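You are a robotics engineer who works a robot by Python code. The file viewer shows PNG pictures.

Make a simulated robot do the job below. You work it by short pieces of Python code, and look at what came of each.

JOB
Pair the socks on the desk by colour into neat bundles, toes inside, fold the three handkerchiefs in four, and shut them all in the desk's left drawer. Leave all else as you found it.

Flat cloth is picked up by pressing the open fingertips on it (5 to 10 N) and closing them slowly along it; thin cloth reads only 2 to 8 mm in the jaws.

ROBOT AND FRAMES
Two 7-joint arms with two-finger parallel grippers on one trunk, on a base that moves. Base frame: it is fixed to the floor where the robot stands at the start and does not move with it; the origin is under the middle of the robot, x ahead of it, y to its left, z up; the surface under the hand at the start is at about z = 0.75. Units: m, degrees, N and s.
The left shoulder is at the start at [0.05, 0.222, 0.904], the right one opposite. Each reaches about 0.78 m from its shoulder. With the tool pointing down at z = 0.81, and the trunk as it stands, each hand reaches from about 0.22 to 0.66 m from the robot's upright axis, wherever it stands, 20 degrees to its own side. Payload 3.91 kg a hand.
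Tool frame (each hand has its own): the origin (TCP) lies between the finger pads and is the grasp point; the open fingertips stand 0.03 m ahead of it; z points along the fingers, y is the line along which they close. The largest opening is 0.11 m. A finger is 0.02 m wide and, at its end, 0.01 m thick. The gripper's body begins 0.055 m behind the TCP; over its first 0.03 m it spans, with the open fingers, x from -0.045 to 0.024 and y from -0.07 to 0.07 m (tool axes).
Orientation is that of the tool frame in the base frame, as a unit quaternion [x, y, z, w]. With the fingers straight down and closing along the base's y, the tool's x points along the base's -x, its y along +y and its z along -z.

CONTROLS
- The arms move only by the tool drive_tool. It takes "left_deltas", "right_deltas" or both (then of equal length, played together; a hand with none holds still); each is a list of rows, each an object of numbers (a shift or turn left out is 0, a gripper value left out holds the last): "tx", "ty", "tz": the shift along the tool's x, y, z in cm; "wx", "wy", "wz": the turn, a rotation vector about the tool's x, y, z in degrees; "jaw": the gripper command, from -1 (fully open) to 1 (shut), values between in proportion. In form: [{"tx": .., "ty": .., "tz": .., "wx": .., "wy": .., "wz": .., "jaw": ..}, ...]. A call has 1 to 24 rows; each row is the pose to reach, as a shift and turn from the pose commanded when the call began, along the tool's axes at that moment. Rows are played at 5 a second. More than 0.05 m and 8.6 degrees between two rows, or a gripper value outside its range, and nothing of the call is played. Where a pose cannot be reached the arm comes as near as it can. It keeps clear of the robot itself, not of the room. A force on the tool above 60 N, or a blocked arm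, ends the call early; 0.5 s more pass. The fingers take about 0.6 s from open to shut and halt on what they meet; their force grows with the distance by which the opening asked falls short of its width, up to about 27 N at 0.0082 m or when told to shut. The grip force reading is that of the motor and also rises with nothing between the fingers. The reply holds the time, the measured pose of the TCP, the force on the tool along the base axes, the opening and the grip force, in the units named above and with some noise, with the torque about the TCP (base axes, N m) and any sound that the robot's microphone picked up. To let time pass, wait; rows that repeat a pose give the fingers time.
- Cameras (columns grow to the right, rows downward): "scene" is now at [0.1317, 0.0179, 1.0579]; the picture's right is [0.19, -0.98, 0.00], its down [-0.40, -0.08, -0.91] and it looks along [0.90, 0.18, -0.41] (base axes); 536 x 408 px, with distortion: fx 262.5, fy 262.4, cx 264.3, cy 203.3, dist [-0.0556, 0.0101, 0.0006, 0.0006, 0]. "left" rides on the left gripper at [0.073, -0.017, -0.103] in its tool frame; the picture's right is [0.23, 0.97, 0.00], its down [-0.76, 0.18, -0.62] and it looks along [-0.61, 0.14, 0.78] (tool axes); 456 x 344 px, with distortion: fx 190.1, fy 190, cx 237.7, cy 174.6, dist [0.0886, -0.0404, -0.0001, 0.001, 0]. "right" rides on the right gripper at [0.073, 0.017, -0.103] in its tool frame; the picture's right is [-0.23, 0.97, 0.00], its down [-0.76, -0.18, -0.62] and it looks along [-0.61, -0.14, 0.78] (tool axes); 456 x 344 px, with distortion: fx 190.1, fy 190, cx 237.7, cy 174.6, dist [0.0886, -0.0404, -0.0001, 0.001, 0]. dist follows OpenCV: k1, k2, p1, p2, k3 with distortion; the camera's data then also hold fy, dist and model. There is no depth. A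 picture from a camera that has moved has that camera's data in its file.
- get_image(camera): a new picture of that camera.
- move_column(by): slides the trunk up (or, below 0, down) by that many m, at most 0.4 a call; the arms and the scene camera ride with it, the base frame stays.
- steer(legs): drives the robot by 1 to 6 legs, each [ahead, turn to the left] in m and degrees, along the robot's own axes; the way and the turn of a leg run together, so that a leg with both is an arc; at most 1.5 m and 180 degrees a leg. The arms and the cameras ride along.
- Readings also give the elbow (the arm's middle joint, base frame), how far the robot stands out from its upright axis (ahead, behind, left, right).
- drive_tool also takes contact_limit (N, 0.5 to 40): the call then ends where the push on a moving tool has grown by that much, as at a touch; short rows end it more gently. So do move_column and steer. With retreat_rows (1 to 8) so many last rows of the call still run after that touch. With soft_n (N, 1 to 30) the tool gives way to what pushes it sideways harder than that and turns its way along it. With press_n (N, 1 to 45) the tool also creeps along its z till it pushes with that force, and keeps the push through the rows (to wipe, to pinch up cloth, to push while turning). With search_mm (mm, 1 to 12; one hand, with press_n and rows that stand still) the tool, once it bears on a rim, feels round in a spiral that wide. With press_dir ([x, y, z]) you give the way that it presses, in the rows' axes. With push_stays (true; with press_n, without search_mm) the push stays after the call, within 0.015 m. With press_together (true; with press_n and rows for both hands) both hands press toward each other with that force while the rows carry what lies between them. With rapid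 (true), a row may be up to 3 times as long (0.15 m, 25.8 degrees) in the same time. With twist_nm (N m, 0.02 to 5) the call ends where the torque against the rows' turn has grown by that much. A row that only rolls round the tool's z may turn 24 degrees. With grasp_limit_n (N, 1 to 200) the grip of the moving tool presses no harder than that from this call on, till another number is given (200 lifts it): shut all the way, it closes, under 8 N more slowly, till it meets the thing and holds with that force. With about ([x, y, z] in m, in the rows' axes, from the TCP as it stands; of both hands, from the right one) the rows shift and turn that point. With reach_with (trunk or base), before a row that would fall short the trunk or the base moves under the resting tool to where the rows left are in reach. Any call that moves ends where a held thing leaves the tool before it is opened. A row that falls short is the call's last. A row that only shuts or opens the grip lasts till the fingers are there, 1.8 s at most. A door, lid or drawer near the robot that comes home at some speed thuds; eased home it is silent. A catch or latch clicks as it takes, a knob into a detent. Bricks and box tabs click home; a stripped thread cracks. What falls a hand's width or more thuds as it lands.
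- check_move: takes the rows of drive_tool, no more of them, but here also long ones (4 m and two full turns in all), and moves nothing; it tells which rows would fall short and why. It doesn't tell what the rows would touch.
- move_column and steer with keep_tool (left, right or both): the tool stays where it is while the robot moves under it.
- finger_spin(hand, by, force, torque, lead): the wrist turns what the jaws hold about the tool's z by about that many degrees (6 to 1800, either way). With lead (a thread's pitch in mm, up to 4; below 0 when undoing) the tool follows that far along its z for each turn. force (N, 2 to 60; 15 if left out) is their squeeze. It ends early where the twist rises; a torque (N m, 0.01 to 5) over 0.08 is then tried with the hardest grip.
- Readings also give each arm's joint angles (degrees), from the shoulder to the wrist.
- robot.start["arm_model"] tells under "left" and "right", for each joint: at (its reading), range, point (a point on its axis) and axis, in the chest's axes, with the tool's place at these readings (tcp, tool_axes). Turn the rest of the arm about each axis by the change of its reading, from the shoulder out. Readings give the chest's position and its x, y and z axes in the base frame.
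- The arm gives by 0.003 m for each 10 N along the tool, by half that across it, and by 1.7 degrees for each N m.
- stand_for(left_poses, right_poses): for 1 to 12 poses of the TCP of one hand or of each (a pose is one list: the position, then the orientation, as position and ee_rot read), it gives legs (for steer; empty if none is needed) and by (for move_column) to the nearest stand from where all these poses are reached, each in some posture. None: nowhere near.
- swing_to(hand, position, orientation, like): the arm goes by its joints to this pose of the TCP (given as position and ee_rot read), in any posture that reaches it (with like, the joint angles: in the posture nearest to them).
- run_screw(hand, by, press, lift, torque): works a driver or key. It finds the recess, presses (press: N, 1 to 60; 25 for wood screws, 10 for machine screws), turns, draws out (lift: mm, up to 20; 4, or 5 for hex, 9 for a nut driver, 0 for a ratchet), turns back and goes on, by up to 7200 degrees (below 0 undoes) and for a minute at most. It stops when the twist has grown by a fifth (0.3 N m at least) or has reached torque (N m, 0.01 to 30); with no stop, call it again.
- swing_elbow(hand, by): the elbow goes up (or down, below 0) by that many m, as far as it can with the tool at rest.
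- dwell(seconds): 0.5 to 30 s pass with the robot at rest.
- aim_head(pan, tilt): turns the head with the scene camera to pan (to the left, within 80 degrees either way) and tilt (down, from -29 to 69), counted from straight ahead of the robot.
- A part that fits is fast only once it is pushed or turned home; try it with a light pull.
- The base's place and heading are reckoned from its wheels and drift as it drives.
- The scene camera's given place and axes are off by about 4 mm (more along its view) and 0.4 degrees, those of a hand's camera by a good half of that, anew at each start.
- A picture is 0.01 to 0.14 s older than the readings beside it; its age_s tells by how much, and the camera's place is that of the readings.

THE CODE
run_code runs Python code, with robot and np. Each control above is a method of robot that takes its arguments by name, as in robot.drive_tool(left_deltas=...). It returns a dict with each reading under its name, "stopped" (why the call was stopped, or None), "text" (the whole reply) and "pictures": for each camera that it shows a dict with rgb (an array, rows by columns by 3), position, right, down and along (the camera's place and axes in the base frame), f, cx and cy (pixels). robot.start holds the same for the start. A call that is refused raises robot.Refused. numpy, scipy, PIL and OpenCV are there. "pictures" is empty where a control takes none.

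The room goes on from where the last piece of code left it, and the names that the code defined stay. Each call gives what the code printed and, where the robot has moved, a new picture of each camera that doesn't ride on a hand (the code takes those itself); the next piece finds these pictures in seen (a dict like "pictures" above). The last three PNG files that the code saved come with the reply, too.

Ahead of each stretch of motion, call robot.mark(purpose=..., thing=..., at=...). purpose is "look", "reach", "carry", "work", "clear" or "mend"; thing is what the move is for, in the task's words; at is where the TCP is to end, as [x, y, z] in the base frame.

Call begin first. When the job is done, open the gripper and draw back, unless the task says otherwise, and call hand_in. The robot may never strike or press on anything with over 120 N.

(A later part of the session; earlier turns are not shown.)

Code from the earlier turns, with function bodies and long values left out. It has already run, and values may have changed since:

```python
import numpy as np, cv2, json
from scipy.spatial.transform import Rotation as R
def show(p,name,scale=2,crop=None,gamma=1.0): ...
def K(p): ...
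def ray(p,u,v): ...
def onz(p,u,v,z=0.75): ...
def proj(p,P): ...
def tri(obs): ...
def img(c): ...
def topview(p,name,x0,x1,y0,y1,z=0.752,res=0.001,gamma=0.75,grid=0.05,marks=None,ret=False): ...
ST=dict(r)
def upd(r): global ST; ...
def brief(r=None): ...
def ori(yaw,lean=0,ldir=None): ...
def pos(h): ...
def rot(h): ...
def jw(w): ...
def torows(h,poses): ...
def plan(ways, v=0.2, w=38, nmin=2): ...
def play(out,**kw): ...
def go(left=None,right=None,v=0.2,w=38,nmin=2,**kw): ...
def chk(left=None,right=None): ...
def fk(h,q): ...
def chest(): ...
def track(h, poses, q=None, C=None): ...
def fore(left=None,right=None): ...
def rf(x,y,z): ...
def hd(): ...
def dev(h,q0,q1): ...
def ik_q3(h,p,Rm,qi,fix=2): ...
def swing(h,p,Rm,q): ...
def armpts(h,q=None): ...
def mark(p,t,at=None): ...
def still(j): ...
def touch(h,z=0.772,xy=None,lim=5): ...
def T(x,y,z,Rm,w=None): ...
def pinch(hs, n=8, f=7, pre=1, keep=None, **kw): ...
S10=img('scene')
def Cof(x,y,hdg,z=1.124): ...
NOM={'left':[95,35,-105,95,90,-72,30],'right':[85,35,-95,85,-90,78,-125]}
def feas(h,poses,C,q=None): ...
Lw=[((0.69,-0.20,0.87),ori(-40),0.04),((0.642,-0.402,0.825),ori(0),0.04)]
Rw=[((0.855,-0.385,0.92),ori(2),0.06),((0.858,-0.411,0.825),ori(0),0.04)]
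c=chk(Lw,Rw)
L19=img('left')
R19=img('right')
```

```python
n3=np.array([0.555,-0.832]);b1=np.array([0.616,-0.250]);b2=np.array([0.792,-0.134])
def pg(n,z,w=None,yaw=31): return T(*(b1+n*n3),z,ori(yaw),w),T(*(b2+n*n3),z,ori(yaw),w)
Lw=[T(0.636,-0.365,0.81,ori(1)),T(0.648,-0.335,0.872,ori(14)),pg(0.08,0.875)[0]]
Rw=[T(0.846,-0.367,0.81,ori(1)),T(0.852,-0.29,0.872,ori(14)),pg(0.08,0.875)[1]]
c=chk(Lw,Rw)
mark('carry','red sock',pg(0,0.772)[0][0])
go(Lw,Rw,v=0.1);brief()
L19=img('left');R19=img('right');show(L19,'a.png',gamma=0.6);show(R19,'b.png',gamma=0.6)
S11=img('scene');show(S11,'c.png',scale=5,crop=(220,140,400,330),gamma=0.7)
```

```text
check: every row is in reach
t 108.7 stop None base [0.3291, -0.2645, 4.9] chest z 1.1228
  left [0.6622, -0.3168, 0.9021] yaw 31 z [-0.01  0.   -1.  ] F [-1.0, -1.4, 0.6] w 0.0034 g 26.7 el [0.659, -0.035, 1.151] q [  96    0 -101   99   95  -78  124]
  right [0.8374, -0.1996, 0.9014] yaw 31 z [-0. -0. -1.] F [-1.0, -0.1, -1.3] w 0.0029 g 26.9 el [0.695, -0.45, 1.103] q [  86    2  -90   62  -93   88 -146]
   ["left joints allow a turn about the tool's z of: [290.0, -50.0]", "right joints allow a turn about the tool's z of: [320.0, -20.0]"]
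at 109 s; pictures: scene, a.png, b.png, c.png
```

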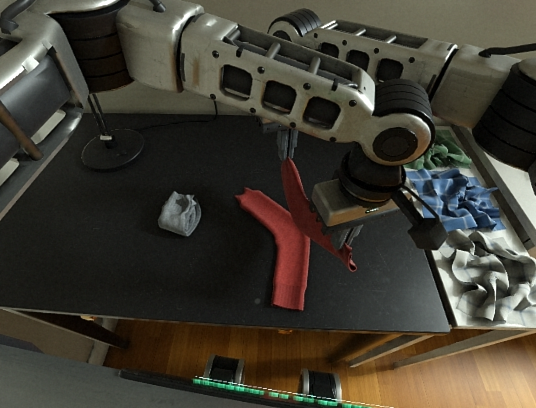

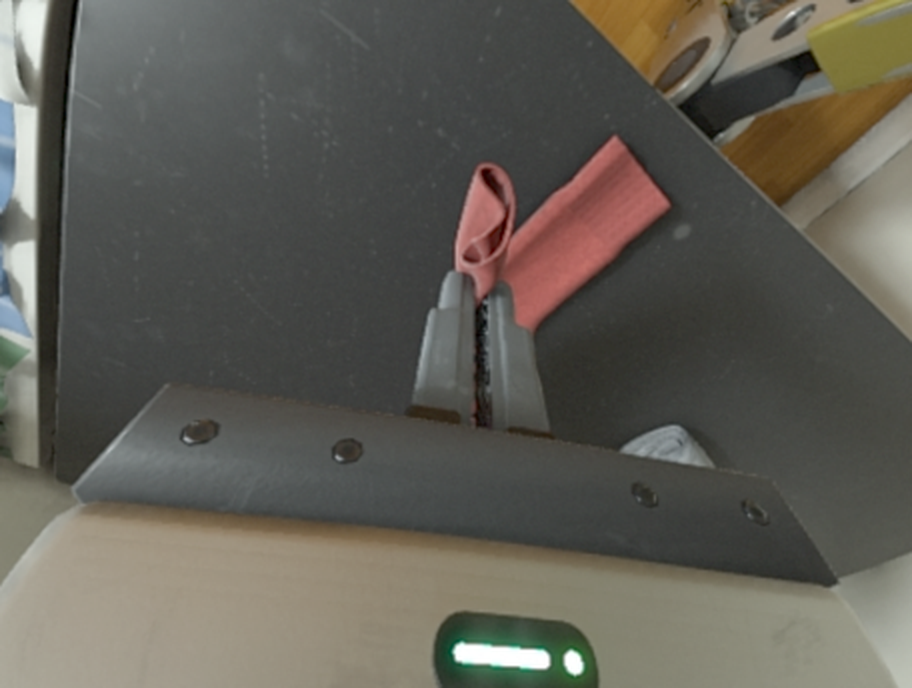

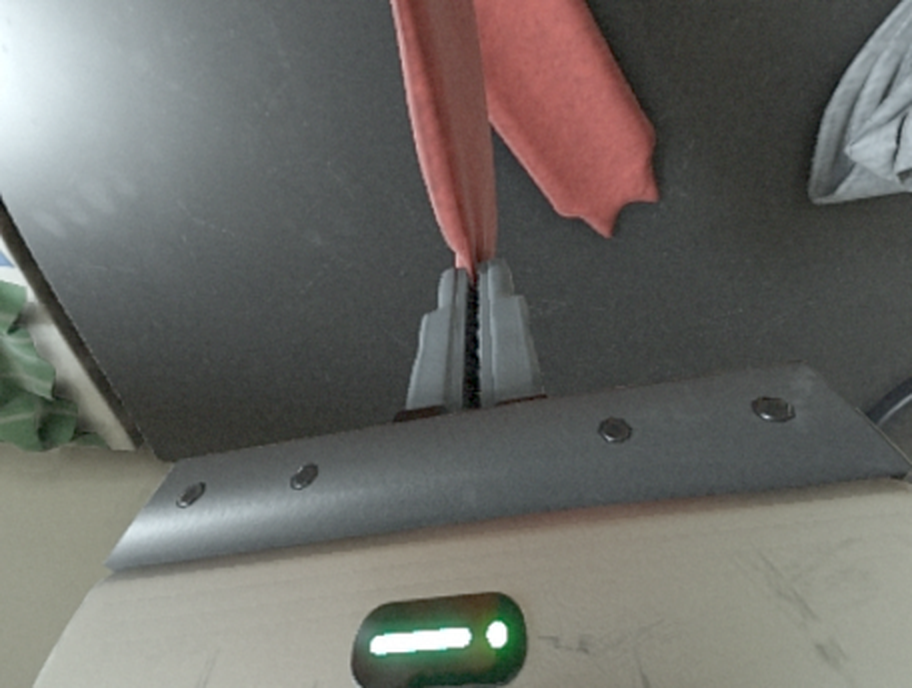

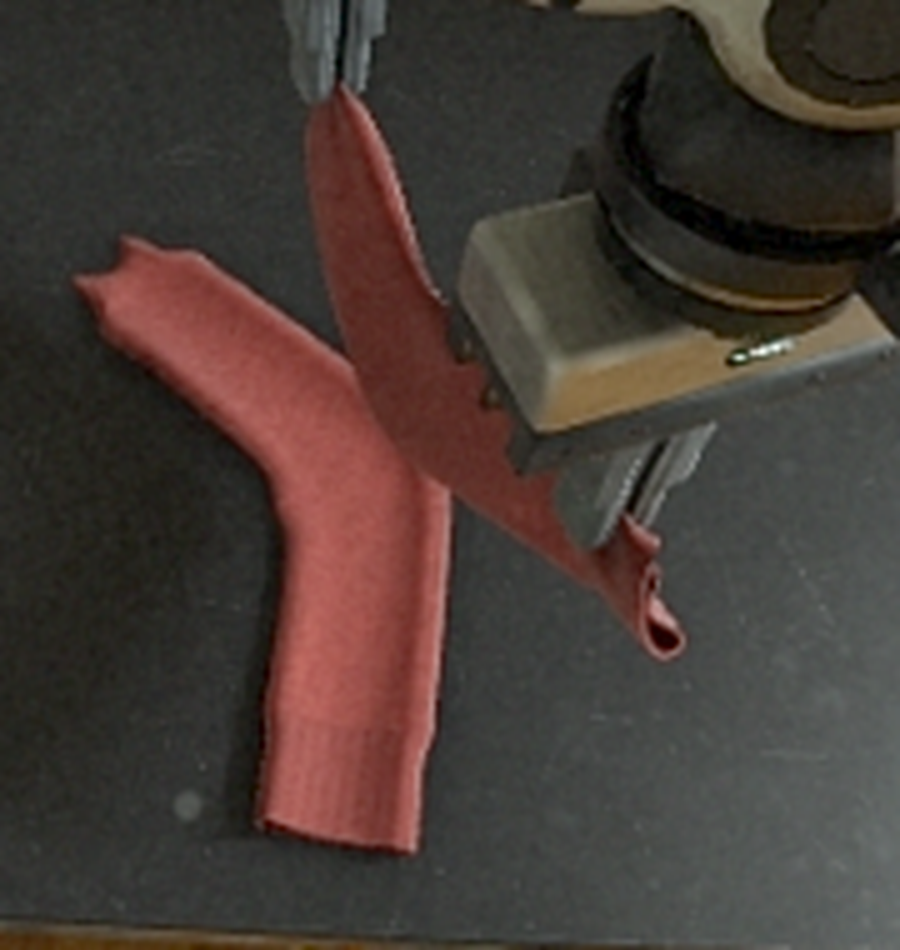

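```python
W=[pg(0.078,0.852),pg(0.045,0.835),pg(0.015,0.803),pg(0.0,0.778)]
Lw=[w[0] for w in W];Rw=[w[1] for w in W]
c=chk(Lw,Rw)
go(Lw,Rw,v=0.06);brief()
L19=img('left');R19=img('right');show(L19,'a.png',gamma=0.6);show(R19,'b.png',gamma=0.6)
S11=img('scene');show(S11,'c.png',scale=5,crop=(200,140,380,330),gamma=0.7)
```

```text
check: every row is in reach
t 112.4 stop None base [0.3291, -0.2645, 4.9] chest z 1.1225
  left [0.6154, -0.25, 0.8084] yaw 31 z [ 0. -0. -1.] F [-0.1, -1.6, 1.8] w 0.0034 g 26.3 el [0.655, 0.012, 1.113] q [  90    9 -115  115   78  -67  134]
  right [0.7913, -0.1351, 0.807] yaw 31 z [-0.01 -0.   -1.  ] F [0.1, -0.3, 1.6] w 0.0029 g 26.3 el [0.675, -0.392, 1.053] q [  77  -10  -96   53  -98   80 -142]
   ["left joints allow a turn about the tool's z of: [300.0, -40.0]", "right joints allow a turn about the tool's z of: [320.0, -30.0]"]
at 112 s; pictures: scene, a.png, b.png, c.png
```

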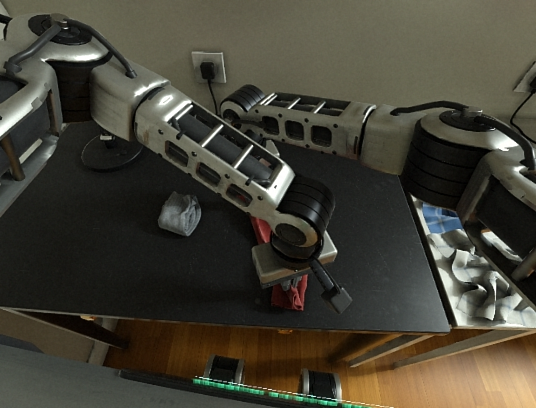

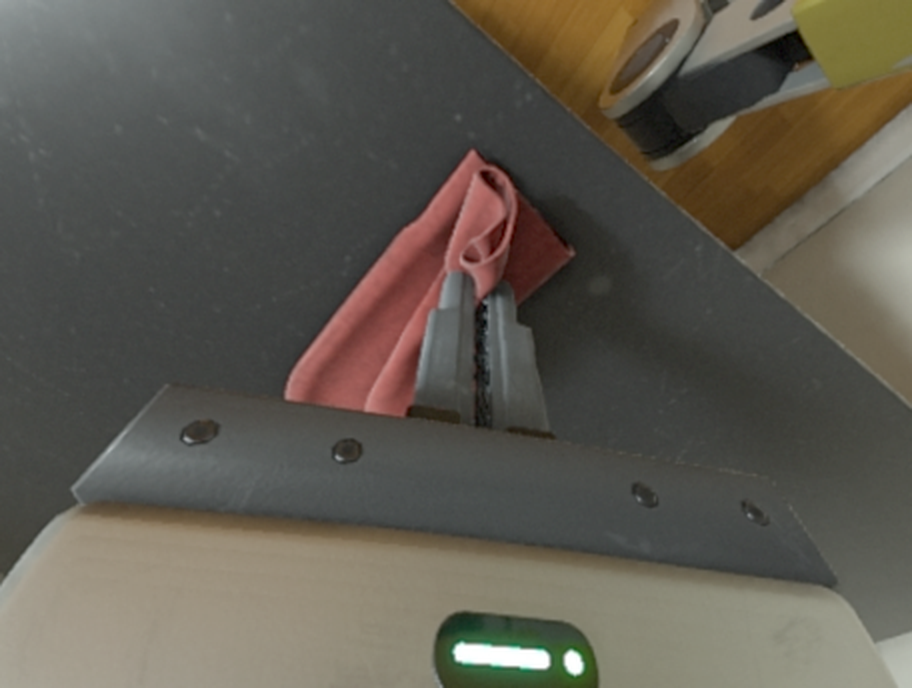

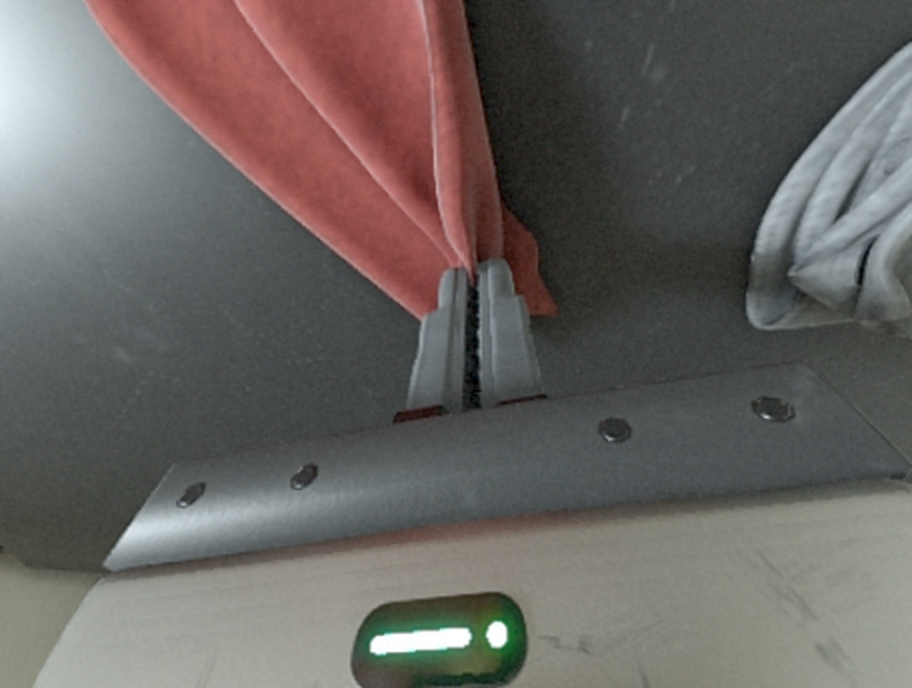

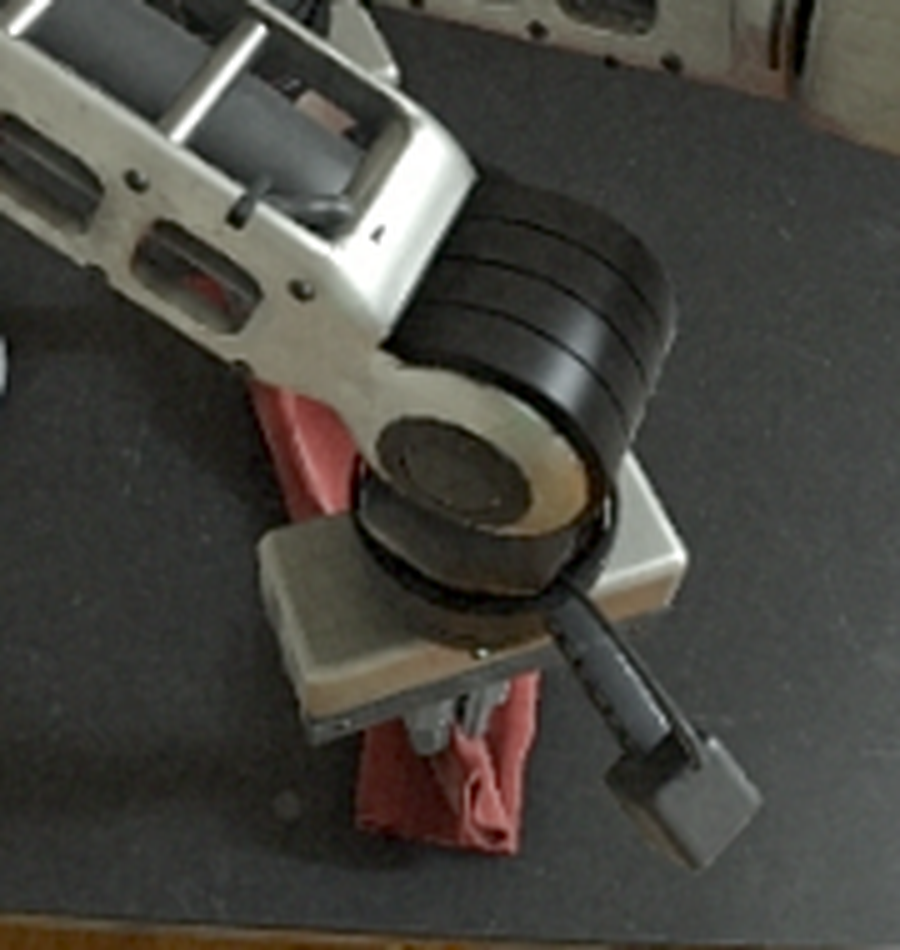

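```python
W=[pg(0.022,0.787),pg(0.018,0.775),pg(0.008,0.768)]
go([w[0] for w in W],[w[1] for w in W],v=0.04);brief()
L19=img('left');R19=img('right');show(L19,'a.png',gamma=0.6);show(R19,'b.png',gamma=0.6)
```

```text
t 114.4 stop None base [0.3291, -0.2645, 4.9] chest z 1.1225
  left [0.6205, -0.2565, 0.798] yaw 31 z [ 0. -0. -1.] F [-0.7, -1.1, 0.9] w 0.0034 g 27.0 el [0.656, 0.006, 1.104] q [  88    8 -115  112   78  -67  133]
  right [0.7967, -0.1404, 0.7986] yaw 31 z [ 0. -0. -1.] F [-0.5, 0.8, 3.5] w 0.0029 g 27.1 el [0.675, -0.3951, 1.05] q [  76   -9  -96   53  -99   78 -143]
   ["left joints allow a turn about the tool's z of: [300.0, -40.0]", "right joints allow a turn about the tool's z of: [320.0, -30.0]"]
at 114 s; pictures: scene, a.png, b.png
```

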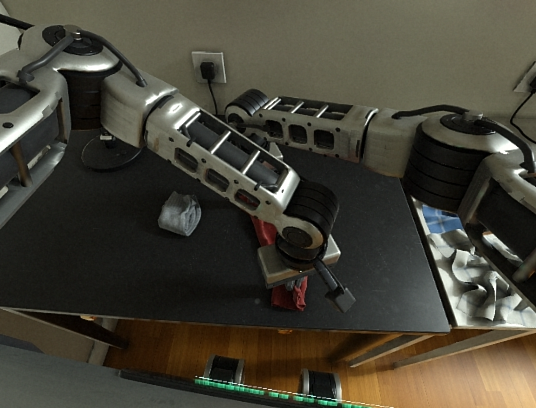

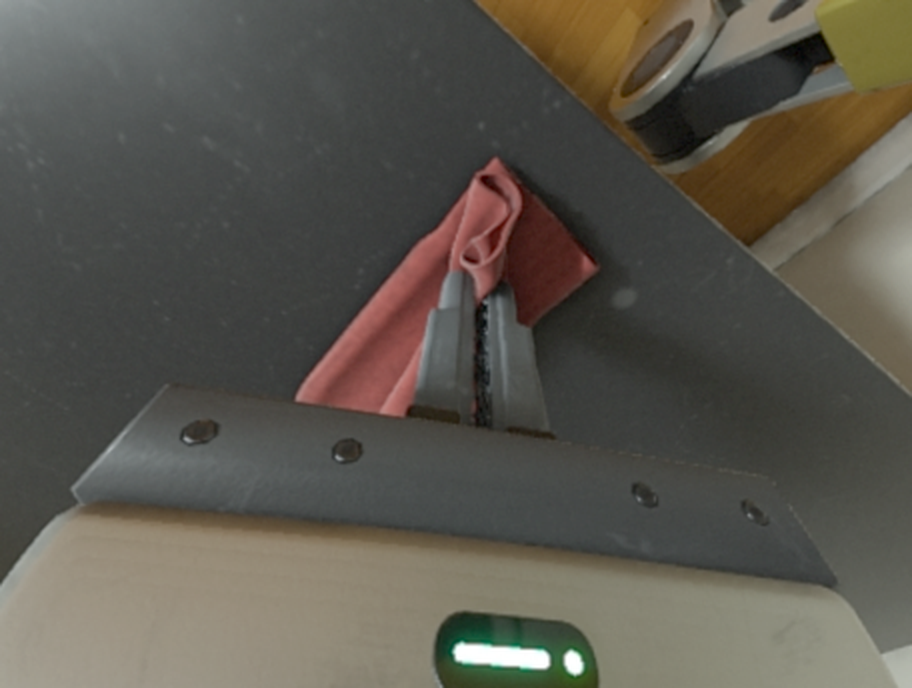

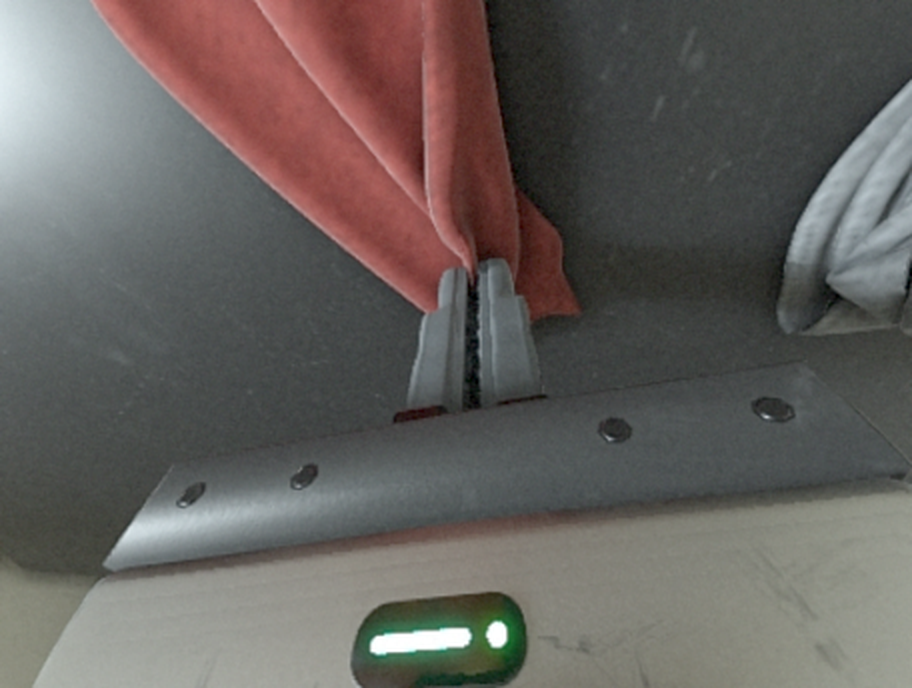

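```python
mark('clear','red sock',(0.6,-0.1,0.87))
W=[pg(-0.005,0.770,0.03),pg(-0.045,0.772,0.03),pg(-0.052,0.81,0.04)]
Lw=[w[0] for w in W];Rw=[w[1] for w in W];c=chk(Lw,Rw)
go(Lw,Rw,v=0.05)
# left hand makes room, right hand turns for the toes
Lw=[((0.58,-0.03,0.90),ori(0),0.06)];Rw=[((0.80,-0.15,0.885),ori(-30),0.058)]
go(Lw,Rw);brief()
R19=img('right');show(R19,'a.png',gamma=0.6)
S11=img('scene');topview(S11,'b.png',0.54,0.9,-0.34,0.0,res=0.0005,z=0.768,grid=0.02)
topview(R19,'c.png',0.54,0.9,-0.34,0.0,res=0.0005,z=0.768,grid=0.02)
```

```text
check: every row is in reach
t 119.3 stop None base [0.3291, -0.2645, 4.9] chest z 1.122
  left [0.58, -0.0304, 0.9007] yaw -0 z [-0.  0. -1.] F [0.0, -0.5, 0.5] w 0.0598 g 0.0 el [0.481, 0.227, 1.173] q [ 114   63 -125  144   86  -74   73]
  right [0.7998, -0.1501, 0.8842] yaw -30 z [ 0.    0.01 -1.  ] F [-1.8, 1.2, 0.5] w 0.0569 g 0.0 el [0.689, -0.417, 1.09] q [ 84  -4 -90  62 -96  87 -79]
   ["left joints allow a turn about the tool's z of: [240.0, -100.0]", "right joints allow a turn about the tool's z of: [250.0, -90.0]"]
at 119 s; pictures: scene, a.png, b.png, c.png
```

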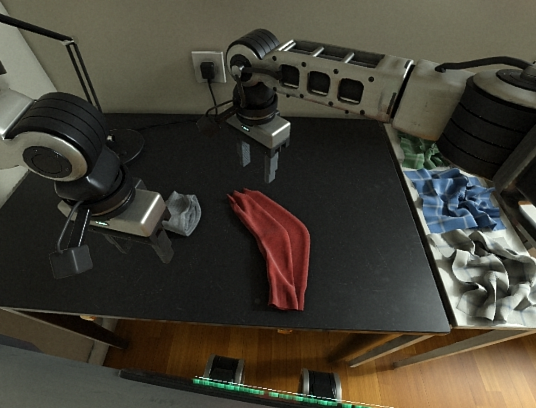

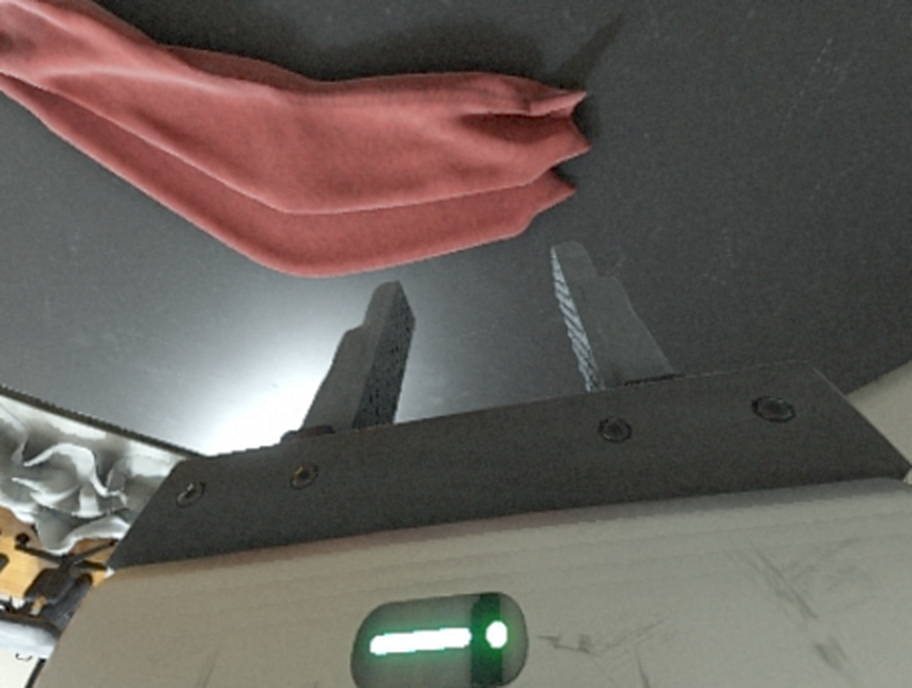

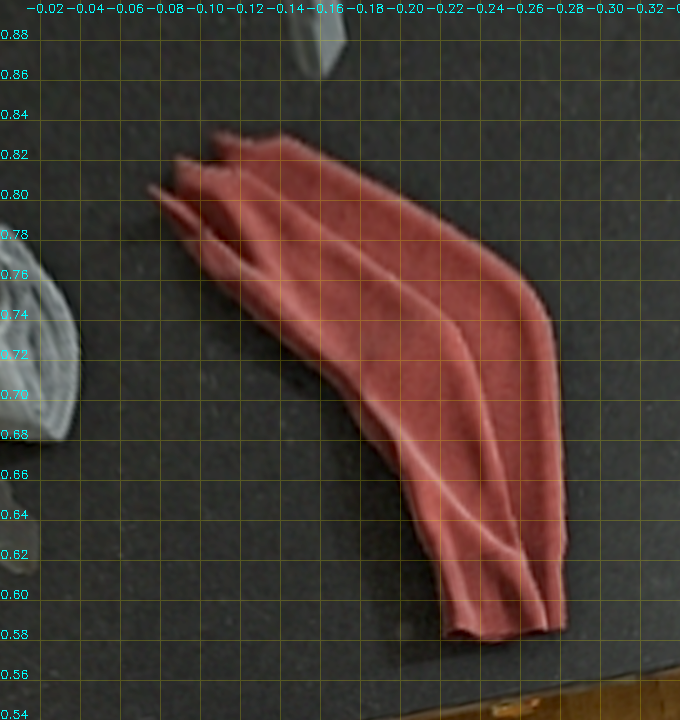

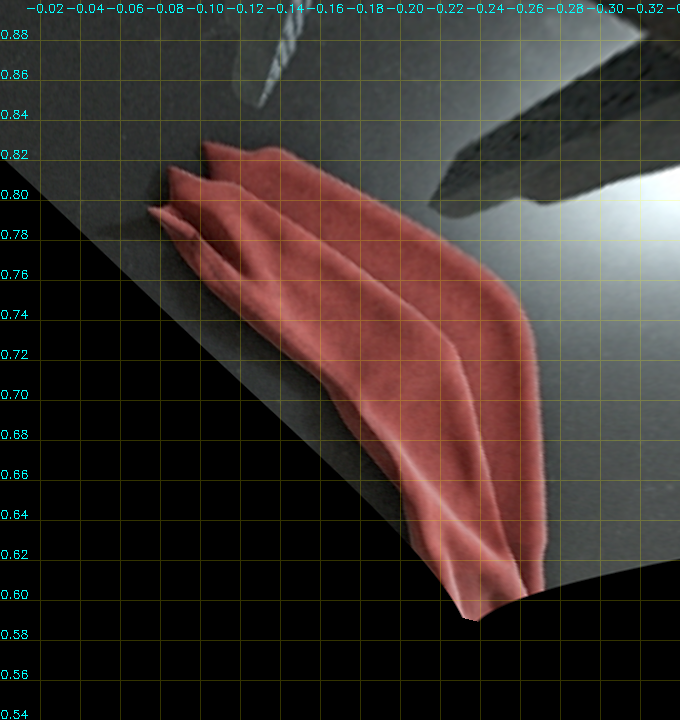

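```python
Rm=ori(34,12,-56);cx=np.array([0.729,-0.229])+n3*(0.005-0.015)
mark('mend','red sock',T(*cx,0.757,Rm)[0])
Rw=[T(*cx,0.805,Rm,0.03),T(*cx,0.763,Rm,0.03)];c=chk(None,Rw)
go(None,Rw,v=0.1);brief()
R20=img('right');show(R20,'a.png',gamma=0.6)
```

```text
check: every row is in reach
t 122.1 stop None base [0.3291, -0.2645, 4.9] chest z 1.1218
  left [0.5799, -0.0304, 0.9006] yaw -0 z [-0.  0. -1.] F [0.1, -0.8, 1.2] w 0.0598 g 0.1 el [0.48, 0.228, 1.171] q [ 113   63 -124  144   86  -74   73]
  right [0.7195, -0.2159, 0.7929] yaw 34 z [ 0.11 -0.18 -0.98] F [0.1, -0.7, 1.9] w 0.0306 g 0.0 el [0.69, -0.459, 1.06] q [  79    4 -105   88 -107   85 -120]
   ["right joints allow a turn about the tool's z of: [310.0, -50.0]"]
at 122 s; pictures: scene, a.png
```

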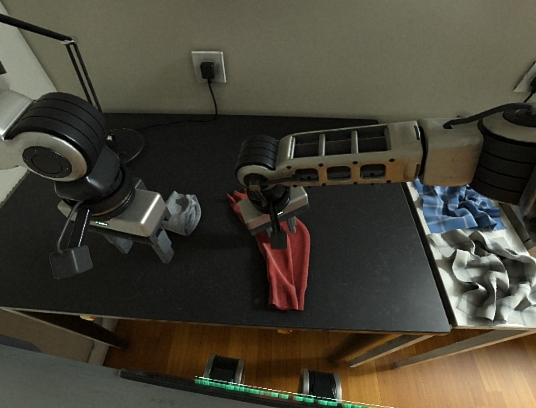

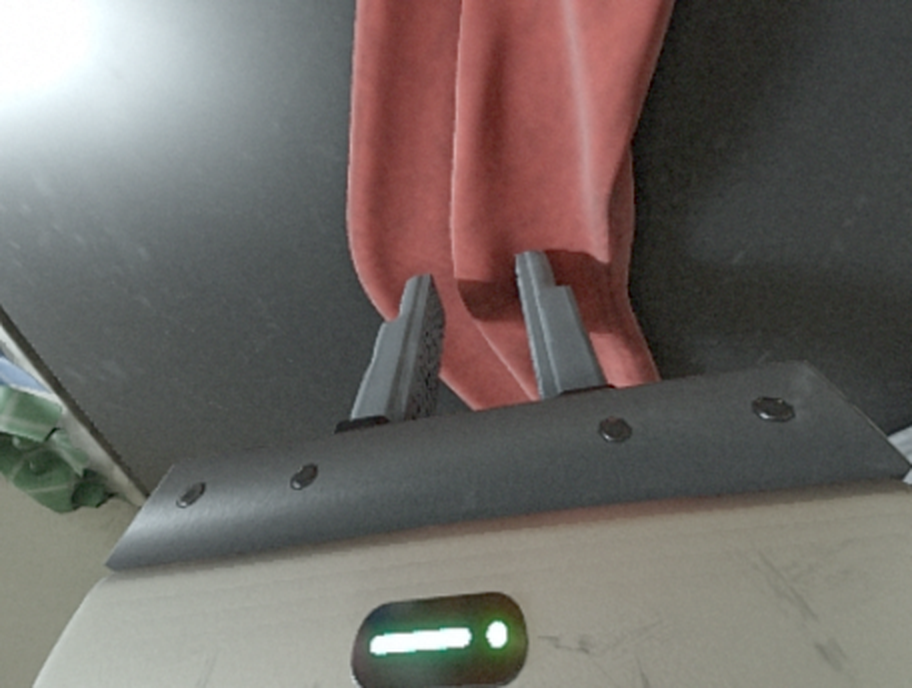

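```python
go(None,[T(*cx,0.7595,Rm,0.03)],v=0.03)
c2=cx-n3*0.013
go(None,[T(*c2,0.7575,Rm,0.0)],nmin=7);brief()
go(None,[T(*(c2+n3*0.008),0.775,Rm),T(*(c2+n3*0.034),0.778,Rm)],v=0.05);brief()
R20=img('right');show(R20,'a.png',gamma=0.6)
S11=img('scene');topview(S11,'b.png',0.54,0.9,-0.34,0.0,res=0.0005,z=0.768,grid=0.02)
```

```text
t 124.3 stop None base [0.3291, -0.2645, 4.9] chest z 1.1218
  left [0.5798, -0.0304, 0.9006] yaw -0 z [-0.  0. -1.] F [0.2, -0.8, 1.2] w 0.0598 g 0.1 el [0.48, 0.228, 1.171] q [ 113   63 -124  144   86  -74   73]
  right [0.7137, -0.205, 0.7869] yaw 34 z [ 0.12 -0.17 -0.98] F [-0.7, -1.8, 2.3] w 0.0029 g 10.7 el [0.688, -0.449, 1.055] q [  78    2 -105   87 -108   84 -119]
   ["right joints allow a turn about the tool's z of: [320.0, -50.0]"]
t 125.8 stop None base [0.3291, -0.2645, 4.9] chest z 1.1218
  left [0.5799, -0.0304, 0.9006] yaw -0 z [-0.  0. -1.] F [0.2, -0.7, 1.1] w 0.0598 g 0.0 el [0.48, 0.228, 1.171] q [ 113   63 -124  144   86  -74   73]
  right [0.7307, -0.2336, 0.8073] yaw 34 z [ 0.12 -0.17 -0.98] F [-1.3, 0.9, 1.2] w 0.0029 g 11.5 el [0.694, -0.479, 1.071] q [  81    7 -104   91 -106   85 -122]
   ["right joints allow a turn about the tool's z of: [310.0, -50.0]"]
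at 126 s; pictures: scene, a.png, b.png
```

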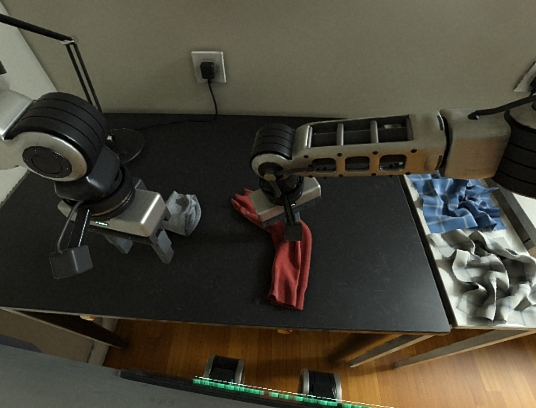

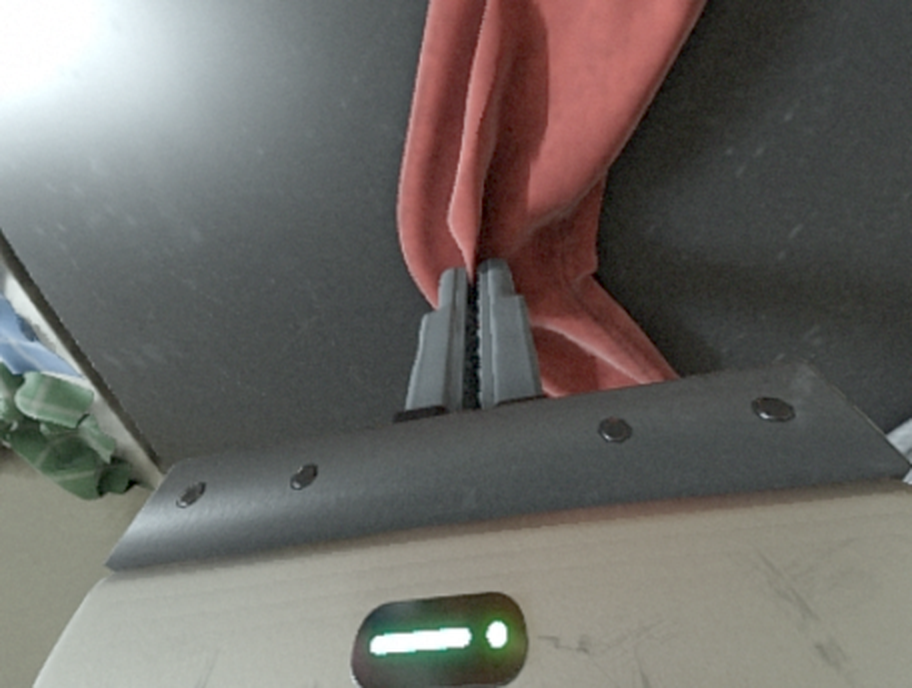

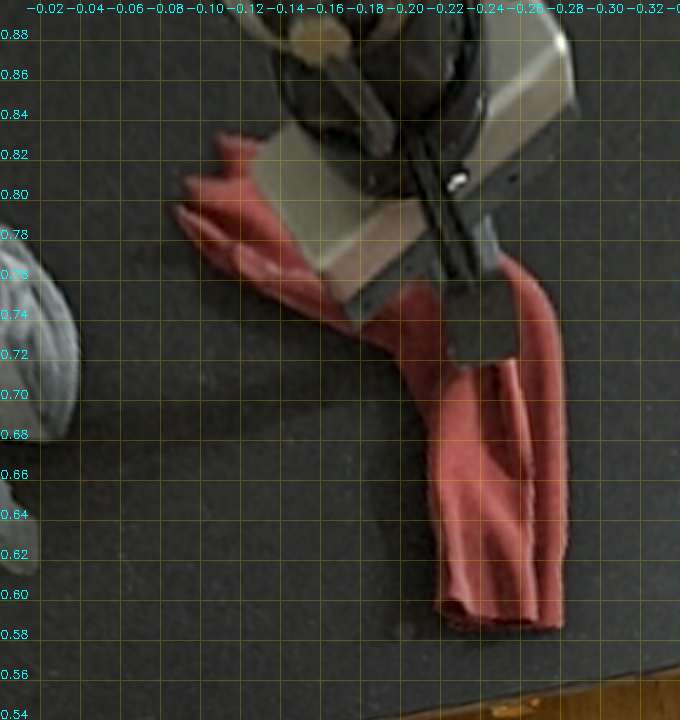

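```python
Rv=ori(34)
go(None,[T(*(c2+n3*0.041),0.766,ori(34,5,-56))],v=0.04)
mark('reach','red socks',(0.795,-0.125,0.785))
go(None,[T(*(c2+n3*0.052),0.768,Rv,0.026),T(*(c2+n3*0.08),0.772,Rv,0.026),T(*(c2+n3*0.08),0.81,Rv,0.035)],v=0.06)
go(None,[T(0.785,-0.19,0.83,ori(-5),0.055),T(0.795,-0.13,0.81,ori(-30),0.055)],v=0.15);brief()
R20=img('right');show(R20,'a.png',gamma=0.6)
S11=img('scene');topview(S11,'b.png',0.54,0.9,-0.34,0.0,res=0.0005,z=0.768,grid=0.02)
topview(R20,'c.png',0.64,0.9,-0.34,-0.04,res=0.0004,z=0.766,grid=0.02)
```

```text
t 131.5 stop None base [0.3291, -0.2645, 4.9] chest z 1.1218
  left [0.5799, -0.0305, 0.9006] yaw -0 z [-0.    0.01 -1.  ] F [0.0, -0.7, 1.1] w 0.0598 g 0.0 el [0.48, 0.228, 1.171] q [ 113   63 -124  144   86  -74   73]
  right [0.7951, -0.1297, 0.8392] yaw -30 z [-0.01 -0.   -1.  ] F [-0.5, 0.5, 1.1] w 0.0549 g 0.1 el [0.677, -0.389, 1.07] q [ 80 -10 -94  54 -96  83 -80]
   ["right joints allow a turn about the tool's z of: [250.0, -90.0]"]
at 131 s; pictures: scene, a.png, b.png, c.png
```

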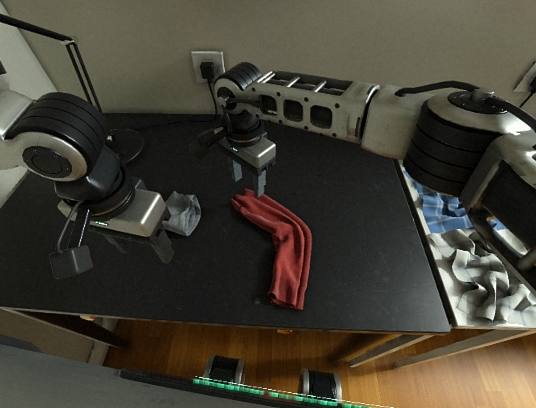

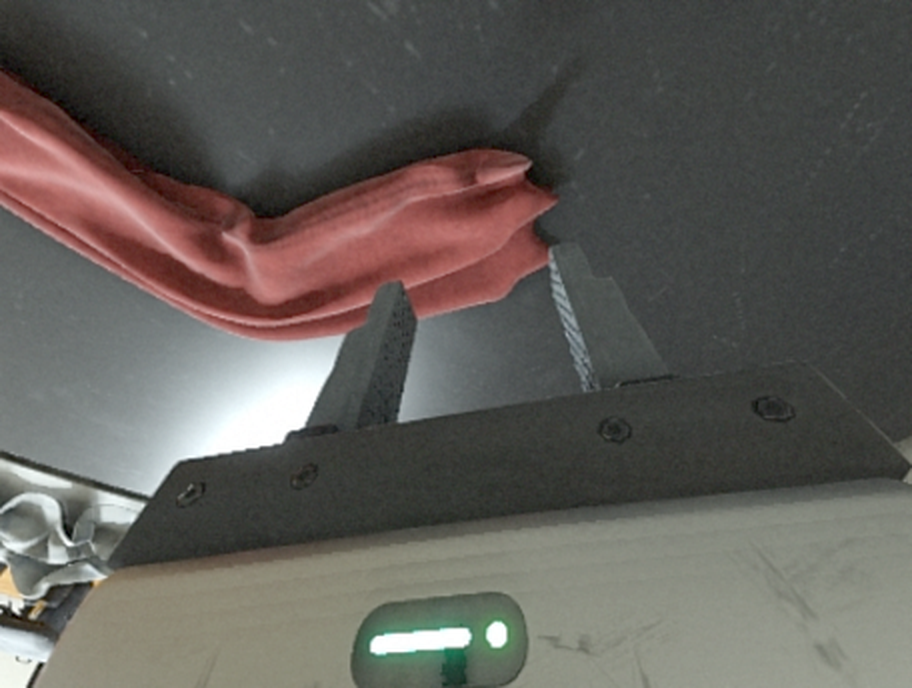

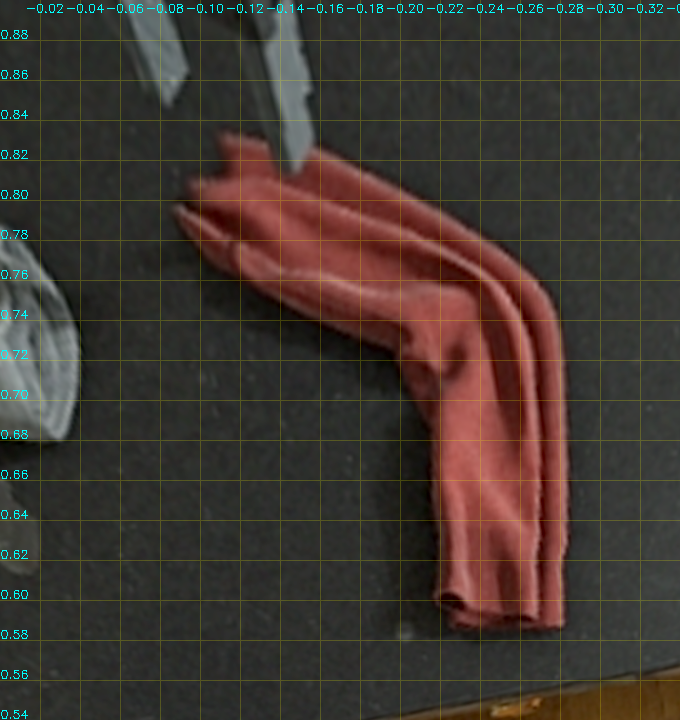

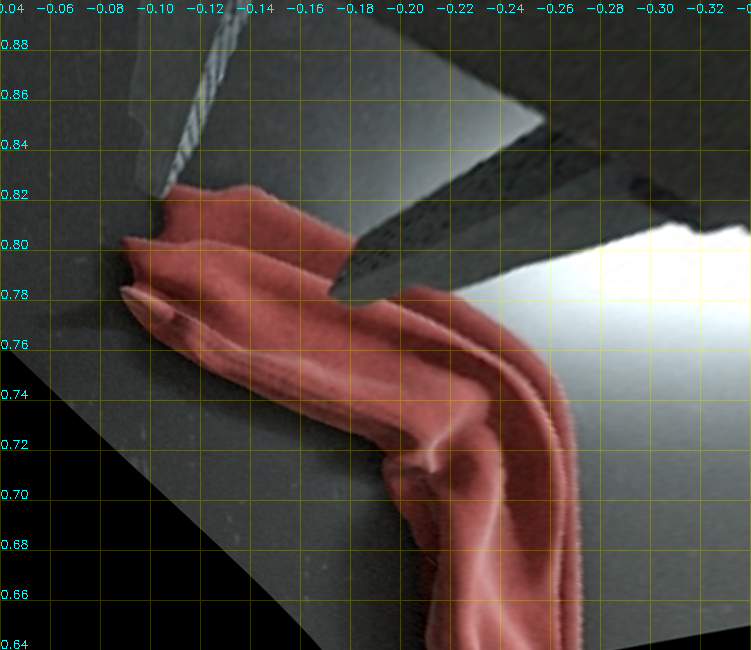

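```python
f3=np.array([0.469,0.883]);Rm=ori(-28,3,242)
go(None,[T(0.795,-0.112,0.785,Rm,0.055),T(0.795,-0.112,0.760,Rm,0.055)],v=0.08)
mark('work','red socks',T(0.724,-0.241,0.778,ori(-62,20,28))[0])
pinch('right',n=10,pre=3,keep={'right':-f3});brief()
R20=img('right');show(R20,'a.png',gamma=0.6)
if ST['right_grip_width']>0.004:
    go(None,[T(0.777,-0.149,0.80,ori(-32)),T(0.758,-0.19,0.835,ori(-44,10,46))],v=0.07);brief()
    R20=img('right');show(R20,'b.png',gamma=0.6)
    S11=img('scene');show(S11,'c.png',scale=5,crop=(200,140,380,330),gamma=0.7)
```

```text
t 136.1 stop None base [0.3291, -0.2645, 4.9] chest z 1.1218
  left [0.5796, -0.0304, 0.9007] yaw -0 z [ 0.  0. -1.] F [0.0, -0.4, 1.0] w 0.0598 g 0.1 el [0.48, 0.228, 1.171] q [ 113   63 -124  144   86  -74   73]
  right [0.784, -0.1321, 0.7824] yaw -28 z [-0.02 -0.05 -1.  ] F [0.8, 2.3, 7.1] w 0.007 g 4.3 el [0.666, -0.376, 1.042] q [ 74 -13 -98  48 -98  79 -84]
   ["right joints allow a turn about the tool's z of: [260.0, -80.0]"]
t 138.3 stop None base [0.3291, -0.2645, 4.9] chest z 1.1218
  left [0.5798, -0.0305, 0.9007] yaw 0 z [-0.  0. -1.] F [0.0, -0.7, 1.3] w 0.0598 g 0.1 el [0.48, 0.228, 1.171] q [ 113   63 -124  144   86  -74   73]
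  right [0.7545, -0.1953, 0.8626] yaw -44 z [ 0.12  0.13 -0.98] F [0.8, 0.3, 0.5] w 0.0067 g 3.1 el [0.694, -0.505, 1.08] q [  82   12  -94   93 -104   77  -48]
   ["right joints allow a turn about the tool's z of: [250.0, -120.0]"]
at 138 s; pictures: scene, a.png, b.png, c.png
```

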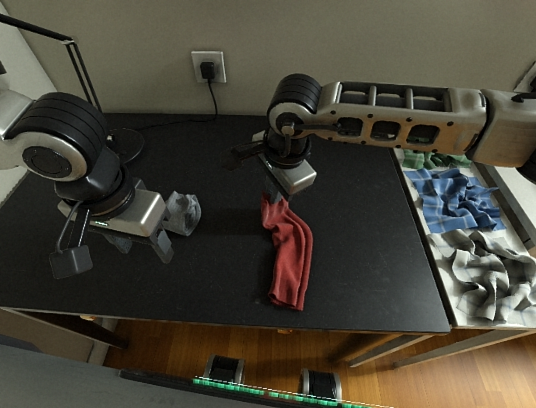

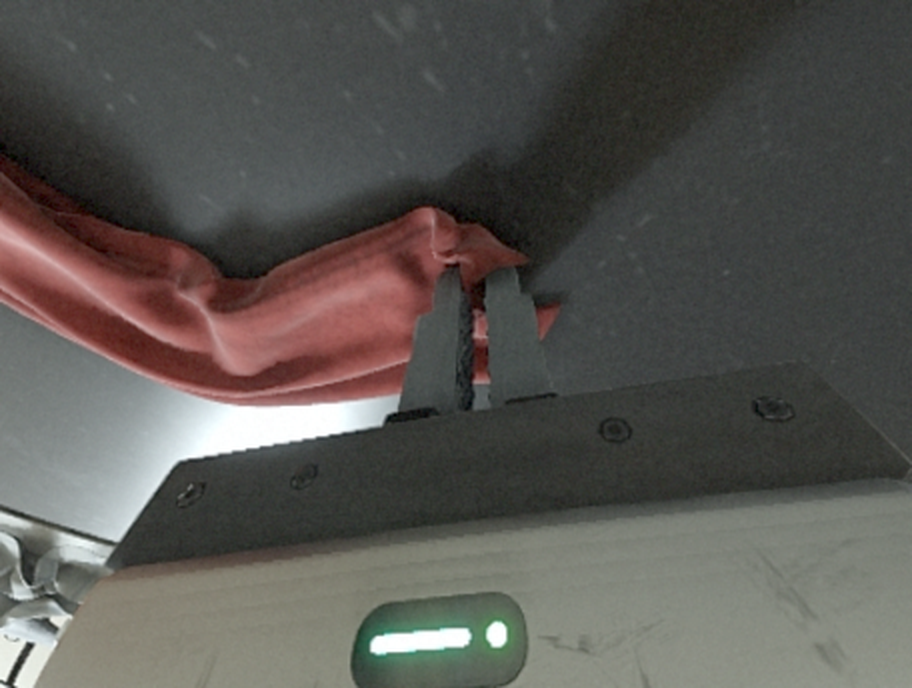

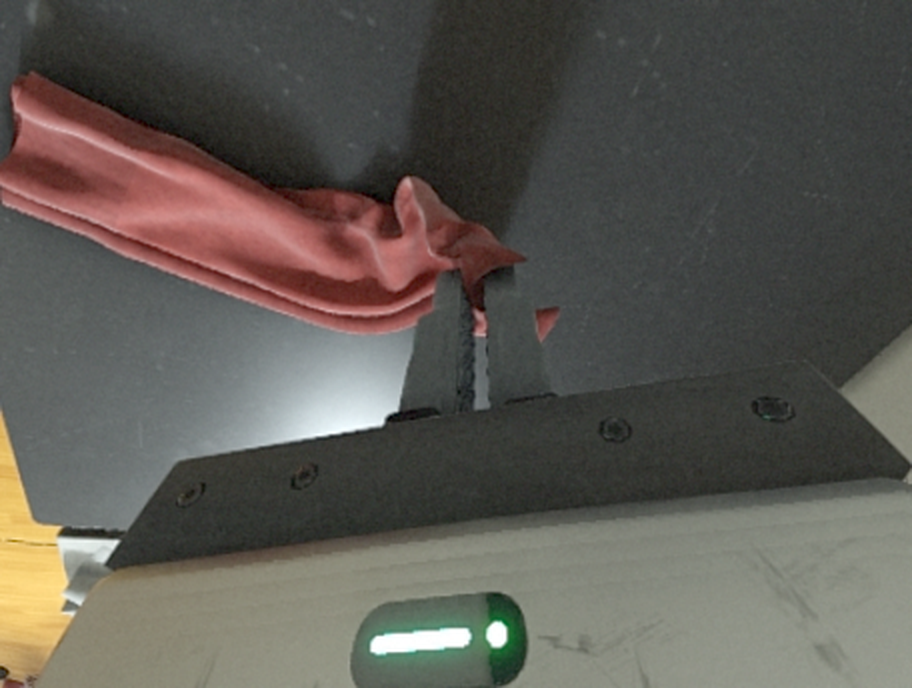

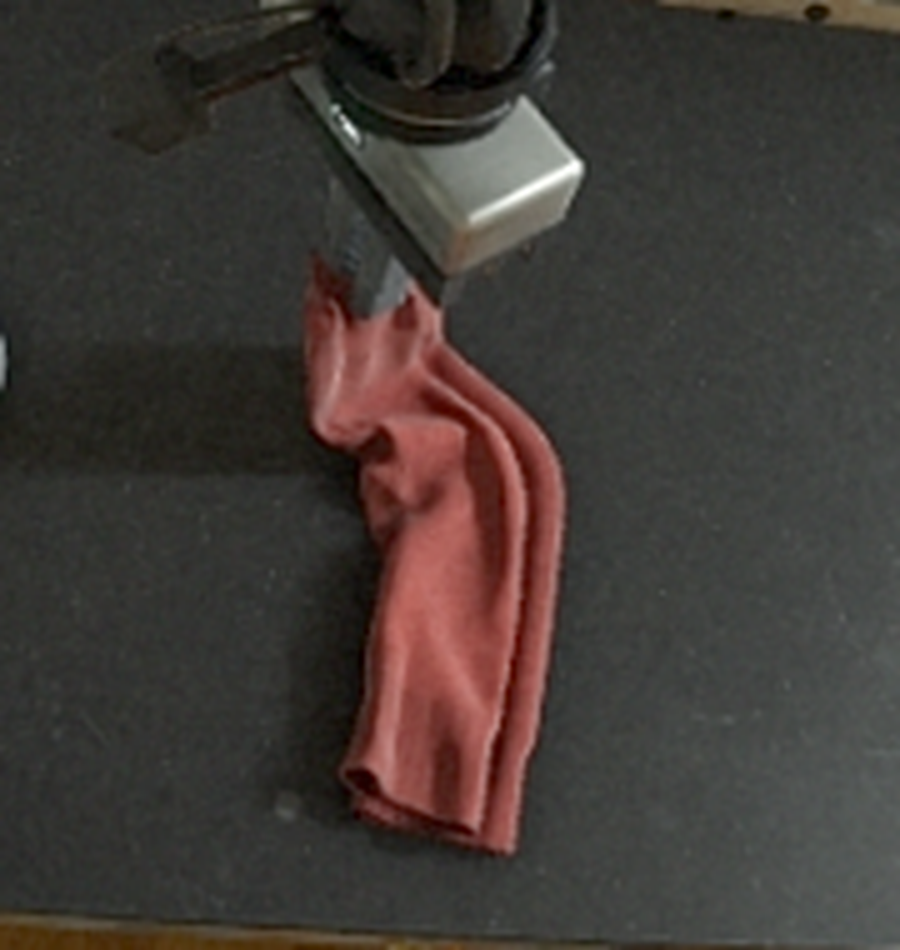

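```python
go(None,[T(0.735,-0.222,0.825,ori(-55,20,35)),T(0.719,-0.238,0.792,ori(-62,25,28)),T(0.715,-0.24,0.779,ori(-64,16,26))],v=0.07);brief()
R20=img('right');show(R20,'a.png',gamma=0.6)
mark('clear','red socks',(0.62,-0.25,0.85))
go(None,[T(0.704,-0.244,0.780,ori(-68,4,22),0.03),T(0.655,-0.252,0.779,ori(-75),0.03),T(0.635,-0.25,0.825,ori(-88),0.055)],v=0.06);brief()
R21=img('right');show(R21,'b.png',gamma=0.6)
topview(R21,'c.png',0.54,0.84,-0.34,-0.14,res=0.0004,z=0.768,grid=0.02)
```

```text
t 140.6 stop None base [0.3291, -0.2645, 4.9] chest z 1.1218
  left [0.5799, -0.0303, 0.9006] yaw -0 z [-0.  0. -1.] F [0.1, -0.4, 1.1] w 0.0598 g 0.1 el [0.48, 0.228, 1.171] q [ 113   63 -124  144   86  -74   73]
  right [0.7078, -0.2435, 0.8072] yaw -64 z [ 0.24  0.12 -0.96] F [-0.8, 1.8, 3.0] w 0.0065 g 2.8 el [0.679, -0.55, 1.041] q [  74   21 -100  111 -125   76  -16]
   ["right joints allow a turn about the tool's z of: [230.0, -180.0]"]
t 143.4 stop None base [0.3291, -0.2645, 4.9] chest z 1.1218
  left [0.5799, -0.0304, 0.9006] yaw -0 z [-0.  0. -1.] F [0.2, -0.7, 1.3] w 0.0598 g 0.0 el [0.48, 0.228, 1.171] q [ 113   63 -124  144   86  -74   73]
  right [0.6346, -0.2499, 0.8554] yaw -88 z [ 0. -0. -1.] F [-1.2, -0.2, -0.9] w 0.0554 g 0.1 el [0.684, -0.534, 1.046] q [  75   18  -92  117 -106   91   12]
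   ["right joints allow a turn about the tool's z of: [170.0, -180.0]"]
at 143 s; pictures: scene, a.png, b.png, c.png
```

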